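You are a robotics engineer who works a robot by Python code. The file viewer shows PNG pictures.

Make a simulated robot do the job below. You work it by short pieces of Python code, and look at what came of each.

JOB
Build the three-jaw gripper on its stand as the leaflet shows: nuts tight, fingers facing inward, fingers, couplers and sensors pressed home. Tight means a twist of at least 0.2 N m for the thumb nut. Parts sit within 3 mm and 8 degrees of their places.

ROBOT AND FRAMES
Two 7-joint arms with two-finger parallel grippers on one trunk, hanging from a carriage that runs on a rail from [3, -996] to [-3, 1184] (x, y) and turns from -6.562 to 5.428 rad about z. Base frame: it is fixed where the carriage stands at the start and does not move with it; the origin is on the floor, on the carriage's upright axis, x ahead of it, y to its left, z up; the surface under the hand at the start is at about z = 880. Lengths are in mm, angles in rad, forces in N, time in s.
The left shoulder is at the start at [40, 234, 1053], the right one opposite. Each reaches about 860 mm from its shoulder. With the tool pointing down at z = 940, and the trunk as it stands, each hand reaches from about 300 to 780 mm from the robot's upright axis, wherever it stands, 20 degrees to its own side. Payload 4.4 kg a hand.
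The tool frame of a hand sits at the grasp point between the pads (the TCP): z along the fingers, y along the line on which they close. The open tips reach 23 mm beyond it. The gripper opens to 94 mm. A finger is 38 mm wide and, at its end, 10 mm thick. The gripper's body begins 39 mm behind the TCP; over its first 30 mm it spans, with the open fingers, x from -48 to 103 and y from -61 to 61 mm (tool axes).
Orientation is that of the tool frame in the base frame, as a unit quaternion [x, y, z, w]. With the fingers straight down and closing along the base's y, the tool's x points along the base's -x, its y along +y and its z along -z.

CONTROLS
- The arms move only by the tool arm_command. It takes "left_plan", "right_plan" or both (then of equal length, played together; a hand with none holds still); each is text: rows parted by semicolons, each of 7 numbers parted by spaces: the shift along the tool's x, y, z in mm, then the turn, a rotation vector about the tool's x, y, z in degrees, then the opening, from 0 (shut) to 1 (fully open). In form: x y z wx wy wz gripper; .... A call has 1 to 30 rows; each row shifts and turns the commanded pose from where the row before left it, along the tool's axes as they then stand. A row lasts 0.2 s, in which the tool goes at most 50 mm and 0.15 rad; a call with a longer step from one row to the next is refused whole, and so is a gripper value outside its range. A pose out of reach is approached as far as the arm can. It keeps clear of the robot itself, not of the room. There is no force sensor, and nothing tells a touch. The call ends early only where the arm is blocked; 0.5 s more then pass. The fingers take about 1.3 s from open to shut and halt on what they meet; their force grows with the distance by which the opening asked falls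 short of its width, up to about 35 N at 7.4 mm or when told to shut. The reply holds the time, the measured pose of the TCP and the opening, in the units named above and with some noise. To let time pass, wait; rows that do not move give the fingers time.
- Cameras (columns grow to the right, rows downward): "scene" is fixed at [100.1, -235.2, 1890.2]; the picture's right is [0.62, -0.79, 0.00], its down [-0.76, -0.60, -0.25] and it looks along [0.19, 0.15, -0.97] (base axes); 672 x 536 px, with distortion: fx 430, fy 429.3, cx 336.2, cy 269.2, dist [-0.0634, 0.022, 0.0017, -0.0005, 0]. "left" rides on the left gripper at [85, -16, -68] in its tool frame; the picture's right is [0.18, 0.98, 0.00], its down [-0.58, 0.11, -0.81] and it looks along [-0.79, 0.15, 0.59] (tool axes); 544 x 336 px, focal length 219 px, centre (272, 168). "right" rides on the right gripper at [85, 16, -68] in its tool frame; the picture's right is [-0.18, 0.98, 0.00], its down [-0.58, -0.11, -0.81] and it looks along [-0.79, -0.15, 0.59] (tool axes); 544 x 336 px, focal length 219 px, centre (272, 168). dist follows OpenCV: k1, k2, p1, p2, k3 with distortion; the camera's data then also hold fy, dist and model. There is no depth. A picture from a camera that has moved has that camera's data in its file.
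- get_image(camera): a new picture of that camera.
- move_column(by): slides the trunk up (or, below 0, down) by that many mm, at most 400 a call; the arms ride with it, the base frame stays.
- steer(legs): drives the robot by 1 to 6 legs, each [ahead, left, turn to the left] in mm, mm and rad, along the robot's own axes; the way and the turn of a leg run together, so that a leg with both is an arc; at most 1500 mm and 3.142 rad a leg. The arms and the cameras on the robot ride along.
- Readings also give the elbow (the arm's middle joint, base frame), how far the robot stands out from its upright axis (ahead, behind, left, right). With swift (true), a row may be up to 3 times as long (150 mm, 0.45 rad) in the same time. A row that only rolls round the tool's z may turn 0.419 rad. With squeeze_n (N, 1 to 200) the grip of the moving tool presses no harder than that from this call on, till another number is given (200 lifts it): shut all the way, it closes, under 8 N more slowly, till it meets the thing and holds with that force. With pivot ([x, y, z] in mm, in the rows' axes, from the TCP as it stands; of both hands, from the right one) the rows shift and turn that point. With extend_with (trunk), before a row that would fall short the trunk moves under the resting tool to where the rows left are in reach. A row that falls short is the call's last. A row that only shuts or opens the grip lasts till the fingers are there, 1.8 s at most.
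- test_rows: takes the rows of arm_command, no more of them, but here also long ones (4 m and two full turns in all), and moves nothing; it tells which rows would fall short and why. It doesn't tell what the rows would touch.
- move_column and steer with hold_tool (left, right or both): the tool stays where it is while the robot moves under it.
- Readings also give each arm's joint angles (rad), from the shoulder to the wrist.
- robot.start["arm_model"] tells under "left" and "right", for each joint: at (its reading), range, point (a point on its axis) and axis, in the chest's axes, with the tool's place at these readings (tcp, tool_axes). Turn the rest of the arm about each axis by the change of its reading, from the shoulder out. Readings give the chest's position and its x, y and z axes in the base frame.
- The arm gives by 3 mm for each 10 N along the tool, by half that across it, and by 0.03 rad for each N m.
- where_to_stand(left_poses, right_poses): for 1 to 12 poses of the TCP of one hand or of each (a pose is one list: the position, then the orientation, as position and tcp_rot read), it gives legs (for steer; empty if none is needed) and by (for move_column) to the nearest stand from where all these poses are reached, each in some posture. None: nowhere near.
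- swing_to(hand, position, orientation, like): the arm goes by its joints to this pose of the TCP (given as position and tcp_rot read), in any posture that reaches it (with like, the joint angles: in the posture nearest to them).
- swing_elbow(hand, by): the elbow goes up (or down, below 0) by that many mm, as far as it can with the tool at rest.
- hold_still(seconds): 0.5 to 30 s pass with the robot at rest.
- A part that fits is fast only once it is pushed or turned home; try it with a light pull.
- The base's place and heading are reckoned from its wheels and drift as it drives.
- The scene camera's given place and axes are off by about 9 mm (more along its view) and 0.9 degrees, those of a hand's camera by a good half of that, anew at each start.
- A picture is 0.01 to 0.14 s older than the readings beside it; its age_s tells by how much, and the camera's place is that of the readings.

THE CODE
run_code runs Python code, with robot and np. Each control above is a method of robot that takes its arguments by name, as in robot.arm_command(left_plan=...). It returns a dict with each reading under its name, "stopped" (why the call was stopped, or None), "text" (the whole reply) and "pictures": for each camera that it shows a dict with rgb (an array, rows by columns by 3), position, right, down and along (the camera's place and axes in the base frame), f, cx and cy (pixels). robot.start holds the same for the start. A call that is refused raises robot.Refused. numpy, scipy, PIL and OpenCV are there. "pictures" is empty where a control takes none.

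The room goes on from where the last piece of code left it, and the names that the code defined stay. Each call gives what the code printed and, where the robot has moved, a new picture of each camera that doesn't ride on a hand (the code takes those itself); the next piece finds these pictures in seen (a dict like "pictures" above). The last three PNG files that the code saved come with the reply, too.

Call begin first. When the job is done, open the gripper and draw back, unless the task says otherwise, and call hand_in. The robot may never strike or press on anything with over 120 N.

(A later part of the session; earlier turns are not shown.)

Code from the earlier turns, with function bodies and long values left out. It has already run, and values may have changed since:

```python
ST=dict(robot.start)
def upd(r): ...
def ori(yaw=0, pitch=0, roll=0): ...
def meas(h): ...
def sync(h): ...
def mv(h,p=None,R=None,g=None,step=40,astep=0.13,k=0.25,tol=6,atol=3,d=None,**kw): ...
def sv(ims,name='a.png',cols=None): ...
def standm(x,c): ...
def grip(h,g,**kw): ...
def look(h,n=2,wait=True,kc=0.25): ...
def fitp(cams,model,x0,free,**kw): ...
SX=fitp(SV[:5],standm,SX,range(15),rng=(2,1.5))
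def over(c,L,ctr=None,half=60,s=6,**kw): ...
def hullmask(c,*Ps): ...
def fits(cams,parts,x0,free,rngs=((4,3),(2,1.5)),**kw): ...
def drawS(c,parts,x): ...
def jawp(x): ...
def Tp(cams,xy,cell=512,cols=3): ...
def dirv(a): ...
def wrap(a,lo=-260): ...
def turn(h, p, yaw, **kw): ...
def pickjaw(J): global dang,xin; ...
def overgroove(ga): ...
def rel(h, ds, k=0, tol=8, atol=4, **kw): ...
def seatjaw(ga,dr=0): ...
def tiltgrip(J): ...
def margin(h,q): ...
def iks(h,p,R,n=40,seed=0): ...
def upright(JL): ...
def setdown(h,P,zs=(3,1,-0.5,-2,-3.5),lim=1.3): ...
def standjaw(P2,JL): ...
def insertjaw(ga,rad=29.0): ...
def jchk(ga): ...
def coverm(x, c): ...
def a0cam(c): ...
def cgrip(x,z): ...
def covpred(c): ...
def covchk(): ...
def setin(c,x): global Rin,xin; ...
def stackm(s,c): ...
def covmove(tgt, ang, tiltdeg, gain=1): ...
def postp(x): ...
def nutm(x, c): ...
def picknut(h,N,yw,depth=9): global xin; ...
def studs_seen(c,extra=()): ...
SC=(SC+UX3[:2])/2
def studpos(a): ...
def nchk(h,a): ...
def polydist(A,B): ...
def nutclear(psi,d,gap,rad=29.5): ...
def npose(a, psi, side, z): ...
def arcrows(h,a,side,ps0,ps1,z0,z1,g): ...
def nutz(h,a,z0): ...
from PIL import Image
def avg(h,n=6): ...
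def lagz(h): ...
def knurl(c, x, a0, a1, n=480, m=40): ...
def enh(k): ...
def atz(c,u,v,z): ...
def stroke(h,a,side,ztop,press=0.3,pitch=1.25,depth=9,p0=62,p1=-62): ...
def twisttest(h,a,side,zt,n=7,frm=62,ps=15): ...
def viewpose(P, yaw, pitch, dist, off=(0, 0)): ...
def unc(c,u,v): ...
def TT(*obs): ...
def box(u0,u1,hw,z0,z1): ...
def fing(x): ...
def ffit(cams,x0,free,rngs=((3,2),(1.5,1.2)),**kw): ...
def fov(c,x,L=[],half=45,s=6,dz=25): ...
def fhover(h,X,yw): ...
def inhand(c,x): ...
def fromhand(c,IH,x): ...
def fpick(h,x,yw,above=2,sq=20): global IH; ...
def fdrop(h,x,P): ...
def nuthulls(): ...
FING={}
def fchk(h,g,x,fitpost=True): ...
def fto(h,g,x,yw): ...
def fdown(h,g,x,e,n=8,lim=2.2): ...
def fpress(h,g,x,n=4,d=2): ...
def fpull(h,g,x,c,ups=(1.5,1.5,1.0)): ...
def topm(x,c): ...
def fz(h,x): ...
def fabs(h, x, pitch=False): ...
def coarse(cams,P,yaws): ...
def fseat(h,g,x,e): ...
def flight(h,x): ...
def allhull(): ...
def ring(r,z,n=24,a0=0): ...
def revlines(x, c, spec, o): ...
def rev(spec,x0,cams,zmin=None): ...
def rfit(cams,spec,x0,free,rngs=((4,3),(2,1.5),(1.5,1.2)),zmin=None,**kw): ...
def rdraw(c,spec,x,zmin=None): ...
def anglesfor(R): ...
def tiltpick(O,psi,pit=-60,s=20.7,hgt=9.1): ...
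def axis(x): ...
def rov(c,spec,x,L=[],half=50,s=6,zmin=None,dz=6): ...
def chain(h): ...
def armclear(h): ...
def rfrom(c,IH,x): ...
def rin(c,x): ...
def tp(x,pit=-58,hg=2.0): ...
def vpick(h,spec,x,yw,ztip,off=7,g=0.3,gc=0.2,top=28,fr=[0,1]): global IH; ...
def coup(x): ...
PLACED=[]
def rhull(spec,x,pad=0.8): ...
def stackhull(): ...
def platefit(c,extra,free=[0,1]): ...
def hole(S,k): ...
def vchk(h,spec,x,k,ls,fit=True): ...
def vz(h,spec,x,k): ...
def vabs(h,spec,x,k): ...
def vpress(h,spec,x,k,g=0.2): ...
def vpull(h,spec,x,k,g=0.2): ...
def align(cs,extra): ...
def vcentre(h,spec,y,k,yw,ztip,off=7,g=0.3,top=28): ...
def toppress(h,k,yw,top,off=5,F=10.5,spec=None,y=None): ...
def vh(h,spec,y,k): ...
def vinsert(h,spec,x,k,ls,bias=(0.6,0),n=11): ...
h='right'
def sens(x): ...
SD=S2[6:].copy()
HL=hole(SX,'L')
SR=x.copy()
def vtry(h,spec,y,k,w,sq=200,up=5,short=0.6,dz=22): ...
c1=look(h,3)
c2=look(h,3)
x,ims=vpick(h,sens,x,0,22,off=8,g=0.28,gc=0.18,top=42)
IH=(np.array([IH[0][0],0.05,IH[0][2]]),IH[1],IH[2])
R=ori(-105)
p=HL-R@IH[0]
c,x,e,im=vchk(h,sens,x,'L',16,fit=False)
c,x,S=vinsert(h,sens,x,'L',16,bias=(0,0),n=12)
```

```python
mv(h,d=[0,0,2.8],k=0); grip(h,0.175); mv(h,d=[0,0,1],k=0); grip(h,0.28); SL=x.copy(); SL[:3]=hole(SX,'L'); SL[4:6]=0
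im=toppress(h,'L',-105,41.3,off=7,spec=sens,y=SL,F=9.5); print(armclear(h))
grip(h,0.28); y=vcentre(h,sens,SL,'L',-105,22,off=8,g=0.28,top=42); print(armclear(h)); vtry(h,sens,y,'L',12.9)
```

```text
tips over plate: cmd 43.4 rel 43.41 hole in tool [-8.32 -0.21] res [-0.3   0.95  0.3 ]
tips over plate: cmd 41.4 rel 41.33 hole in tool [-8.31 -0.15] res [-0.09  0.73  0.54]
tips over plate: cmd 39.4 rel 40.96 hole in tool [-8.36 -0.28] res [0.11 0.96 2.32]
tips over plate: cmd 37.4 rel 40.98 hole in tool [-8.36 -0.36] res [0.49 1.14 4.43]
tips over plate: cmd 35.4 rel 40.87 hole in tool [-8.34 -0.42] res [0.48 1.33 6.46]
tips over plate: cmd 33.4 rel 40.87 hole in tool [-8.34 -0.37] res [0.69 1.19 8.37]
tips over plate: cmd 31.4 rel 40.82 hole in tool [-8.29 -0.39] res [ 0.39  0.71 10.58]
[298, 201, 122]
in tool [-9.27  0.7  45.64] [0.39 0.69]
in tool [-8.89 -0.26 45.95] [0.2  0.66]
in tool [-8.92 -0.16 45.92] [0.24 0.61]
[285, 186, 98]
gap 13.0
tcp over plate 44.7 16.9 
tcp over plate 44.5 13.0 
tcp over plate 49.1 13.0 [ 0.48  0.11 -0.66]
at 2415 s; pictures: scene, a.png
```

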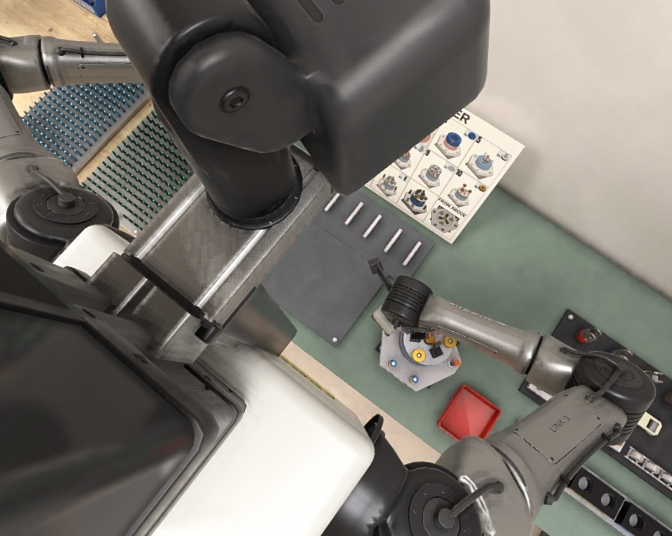

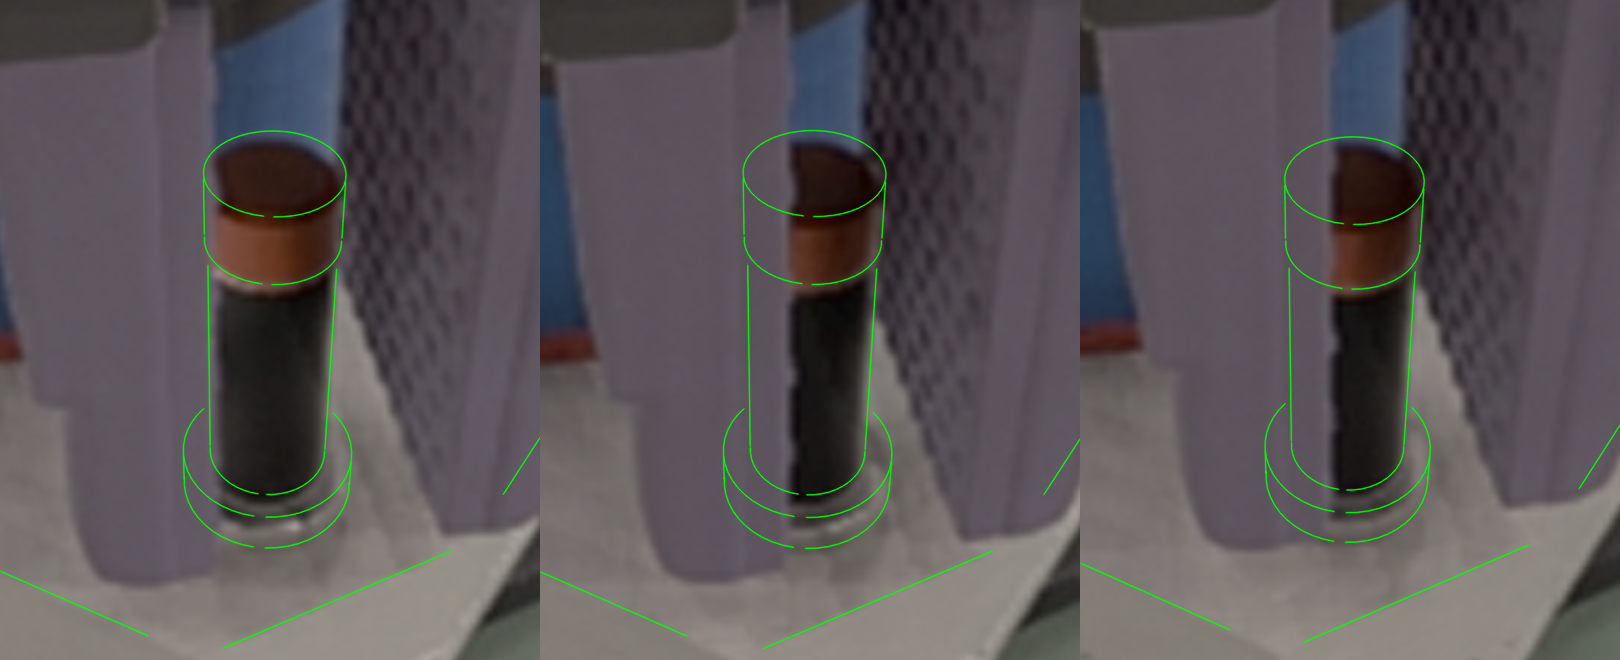

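```python
grip(h,0.28); mv(h,d=[0,0,28],k=0.4,step=8); PLACED.append((sens,SL))
mv(h,d=[4,20,40]); mv(h,d=[0,0,55],g=1.0); SV=[]
for yw,pp in ((-105,[280,-350]),(0,[300,-335]),(-180,[275,-335]),(-255,[283,-320])):
    turn(h,[pp[0],pp[1],1112],yw); SV.append(look(h,3)); print(armclear(h))
ds=[fitp([hullmask(c_,*allhull())],topm,[0,0,0],[0,1,2],rng=(3,2,1.5),verbose=False) for c_ in SV]; print(ds)
SV2=[dict(c_,position=c_['position']-d_,tcp=c_['tcp']-d_) for c_,d_ in zip(SV,ds)]
for g in FING:
    y=ffit(SV2,FING[g],[0,1,2,3,4,5],rngs=((2,1.5),(1.5,1.2))); r=y[:2]-SC; print(g,y[:6],'radial %.1f tang %.1f'%(r@dirv(g+.25)[:2],r@dirv(g+90.25)[:2]),'moved',y[:3]-FING[g][:3])
sv([over(c,[],ctr=np.r_[SC,995],half=(135,105),s=3) for c in SV2],cols=2)
```

```text
[407, 335, 211]
[416, 349, 211]
[382, 304, 211]
[354, 273, 209]
[array([ 0.09, -0.17, -0.47]), array([-0.21, -0.24,  0.08]), array([ 0.24,  0.01, -0.25]), array([-0.2 , -0.43, -0.21])]
240 [ 272.44 -359.74 1004.79 -120.1     0.12    0.41] radial 28.2 tang -0.2 moved [0.27 0.07 0.17]
120 [ 272.34 -309.28 1004.68  119.34    0.03    0.44] radial 29.7 tang -0.8 moved [ 0.18 -0.16 -0.04]
0 [ 315.72 -334.7  1004.61    0.22    0.33    0.4 ] radial 29.1 tang 0.5 moved [-0.06  0.12 -0.18]
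at 2434 s; pictures: scene, a.png
```

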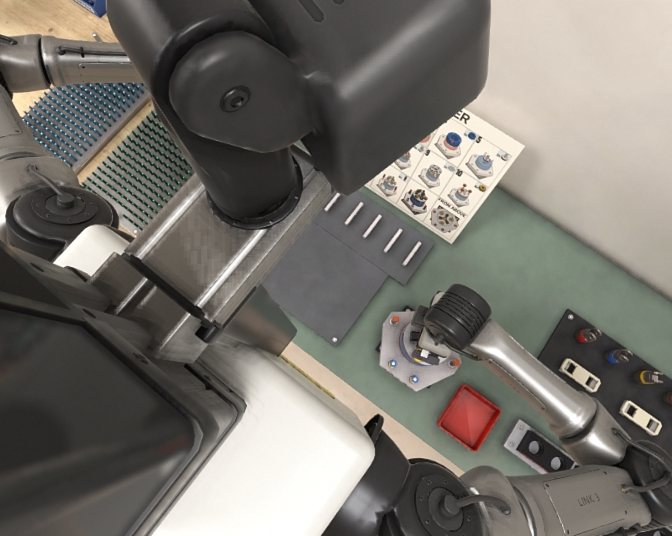

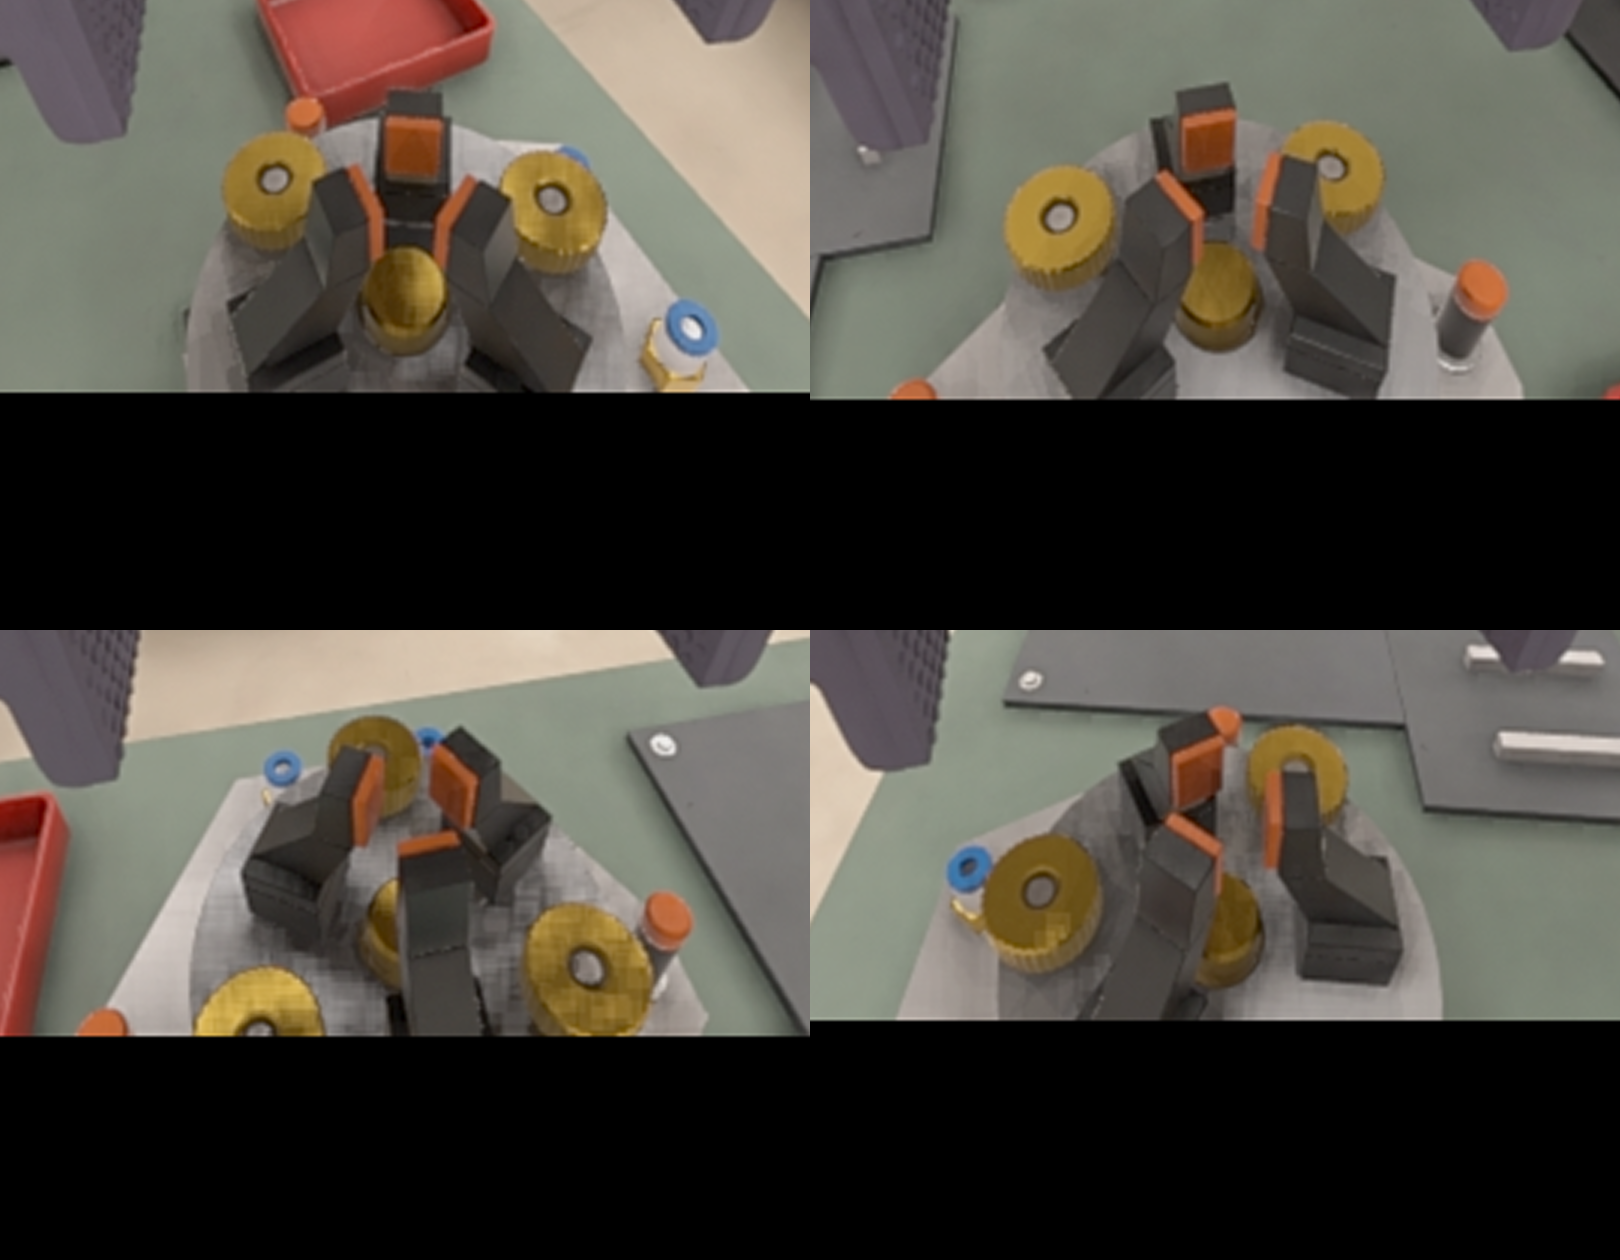

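```python
r = robot.hold_still(seconds=0.5)
print(r['text'])
from PIL import Image
p = robot.get_image(camera='right')['pictures']['right']
Image.fromarray(p['rgb']).resize((1088,672), Image.LANCZOS).save('right_now.png')
```

```text
time: 2434.6
left_position: [378.6, 279.3, 1118.9]
left_tcp_rot: [0.001, 1.0, -0.001, 0.001]
left_finger_gap: 27.9
left_joint angles: [0.859, 1.382, -1.293, 2.054, 1.253, -1.258, 0.712]
left_elbow: [126.6, 458.7, 1391.9]
right_position: [283.3, -320.0, 1111.0]
right_tcp_rot: [0.792, -0.61, -0.001, 0.002]
right_finger_gap: 94.1
right_joint angles: [0.827, 0.878, -1.436, 2.426, -2.21, 1.625, 2.8]
right_elbow: [232.5, -642.3, 1275.9]
trunk travel left (down, up): [-587.0, 183.0]
robot x, y, heading: [3.8, -138.8, -0.011]
stands out: [429.0, 94.0, 669.0, 573.0]
chest position: [1.3, -138.2, 1450.2]
chest axes: [[1.0, -0.0093, 0.0], [0.0093, 1.0, 0.0], [0.0, 0.0, 1.0]]
at 2435 s; pictures: scene, right_now.png
```

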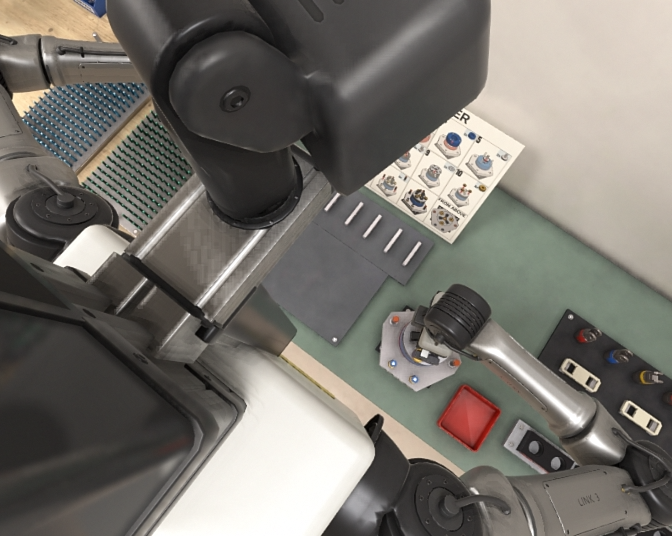

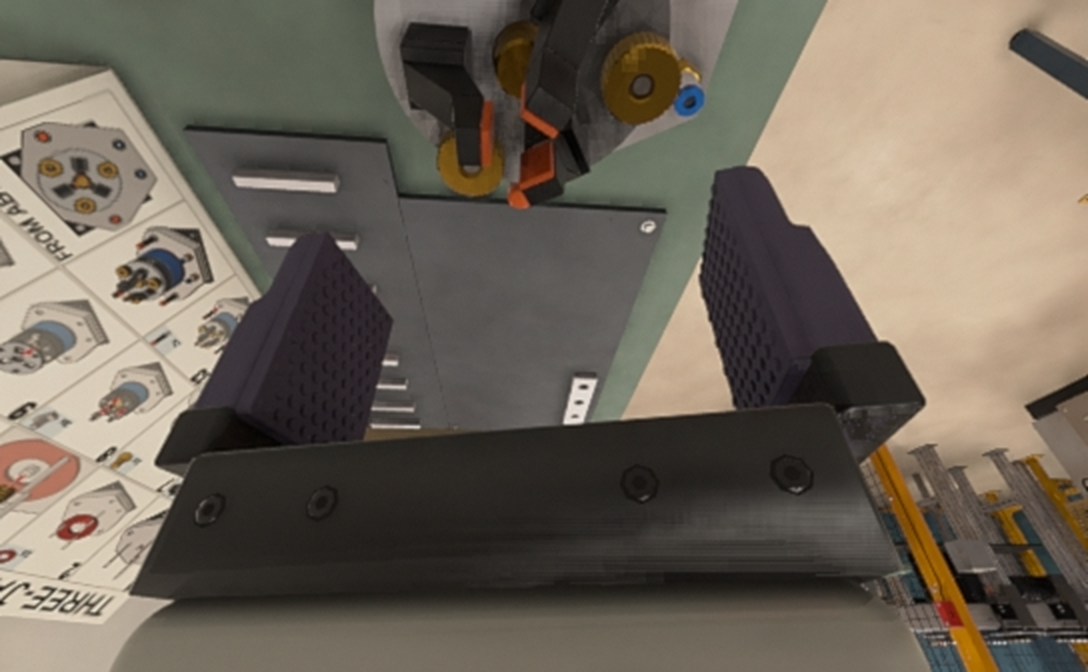

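```python
sync('right')
print(mv('right', d=[20,-10,35], g=1))
print(armclear('right'), meas('right')[0])
print(turn('right',[420,-480,1160],-120))
print(meas('right')[0], ST['right_joint angles'])
sync('left'); print(grip('left',1))
r = robot.hold_still(seconds=2)
print(r['text'])
p = robot.get_image(camera='scene')['pictures']['scene']
im = Image.fromarray(p['rgb'])
im.crop((350,270,510,430)).resize((960,960), Image.LANCZOS).save('final_zoom.png')
p = robot.get_image(camera='right')['pictures']['right']
Image.fromarray(p['rgb']).resize((1088,672), Image.LANCZOS).save('right_now.png')
```

```text
[0.21 0.38 0.62]
[368, 299, 243] [ 303.9  -329.76 1146.82]
[-1.34  0.54 -0.61]
[ 418.66 -479.46 1159.39] [1.154, 1.182, -1.461, 2.061, -1.843, 1.398, -0.164]
93.7
time: 2443.8
left_position: [378.6, 279.3, 1118.9]
left_tcp_rot: [0.001, 1.0, -0.001, 0.001]
left_finger_gap: 93.7
left_joint angles: [0.859, 1.382, -1.295, 2.054, 1.251, -1.257, 0.712]
left_elbow: [125.4, 457.9, 1393.9]
right_position: [418.9, -479.5, 1159.0]
right_tcp_rot: [0.866, 0.5, 0.002, 0.0]
right_finger_gap: 94.1
right_joint angles: [1.154, 1.182, -1.461, 2.061, -1.843, 1.398, -0.162]
right_elbow: [193.5, -710.1, 1384.8]
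trunk travel left (down, up): [-587.0, 183.0]
robot x, y, heading: [3.8, -138.8, -0.011]
stands out: [505.0, 94.0, 669.0, 641.0]
chest position: [-0.5, -136.8, 1451.0]
chest axes: [[1.0, -0.0093, 0.0], [0.0093, 1.0, 0.0], [0.0, 0.0, 1.0]]
at 2444 s; pictures: scene, final_zoom.png, right_now.png
```

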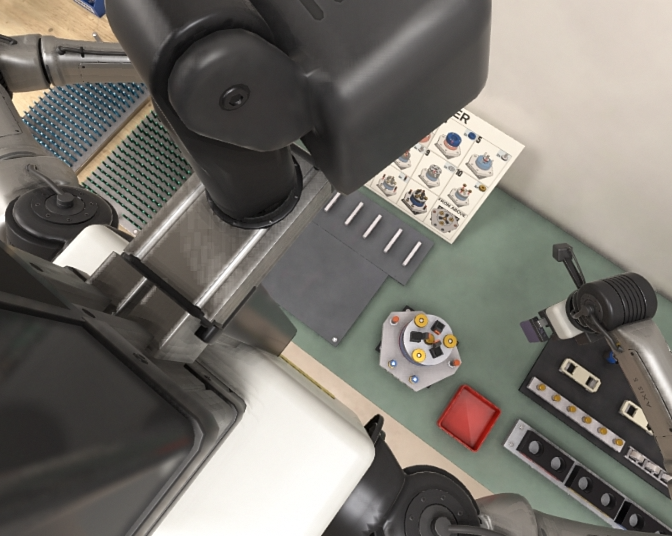

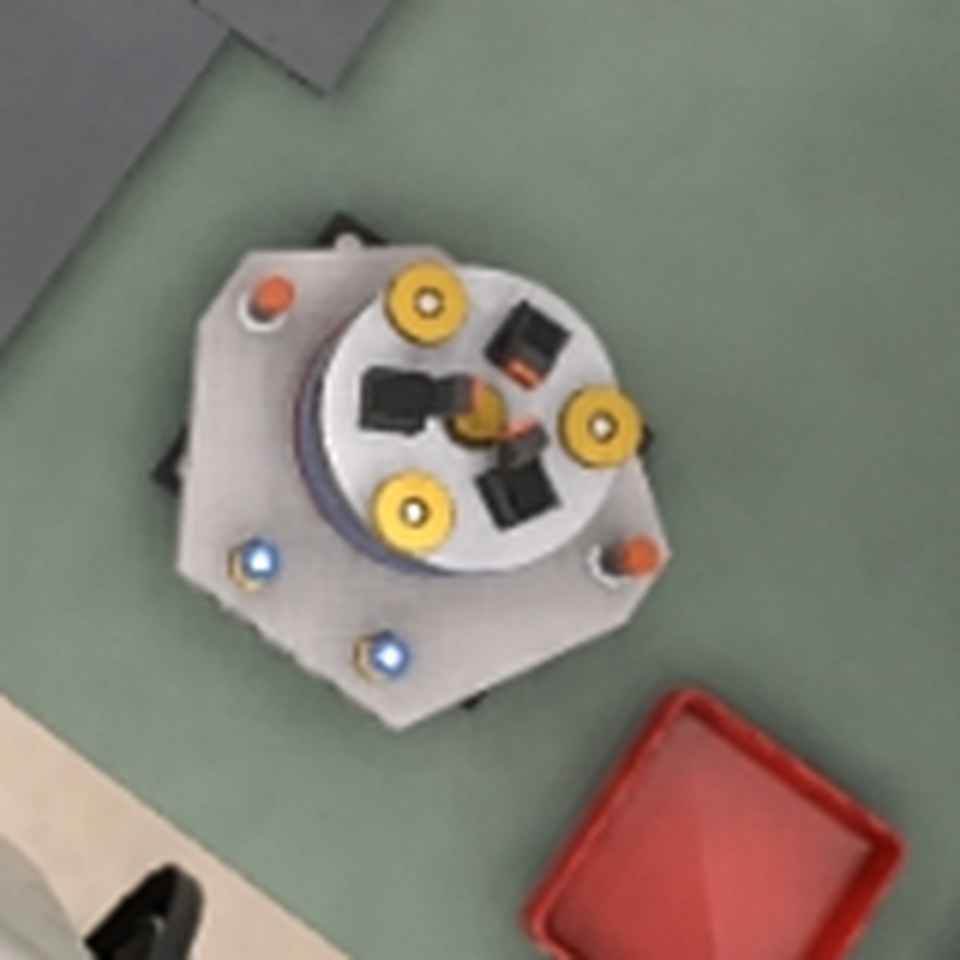

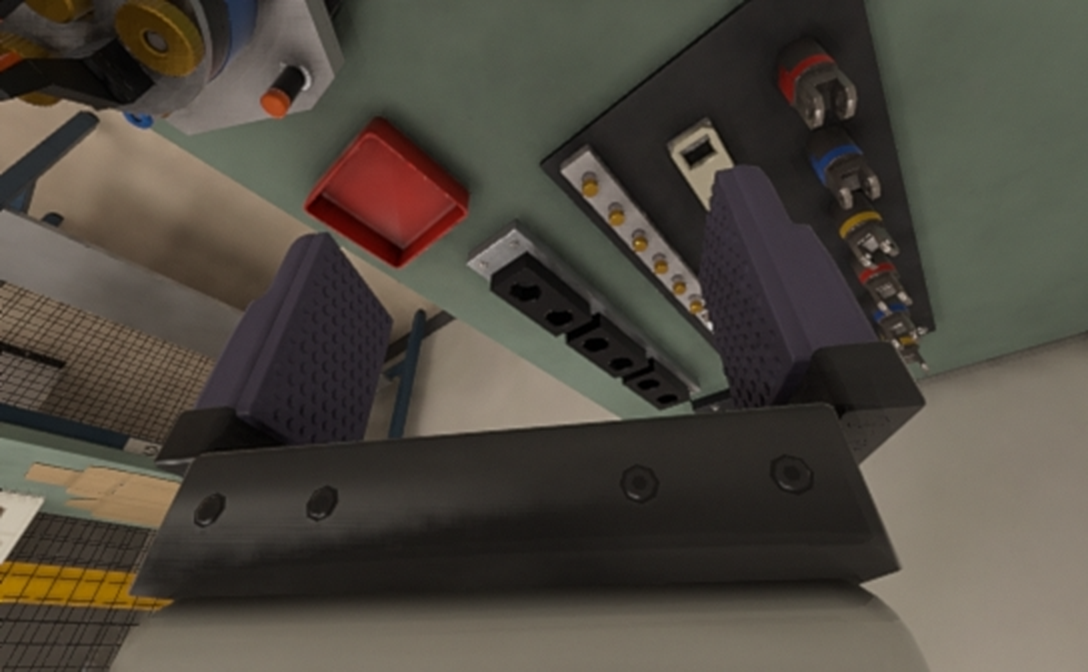

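Request:
hand_in()

```text
Handed in.
```

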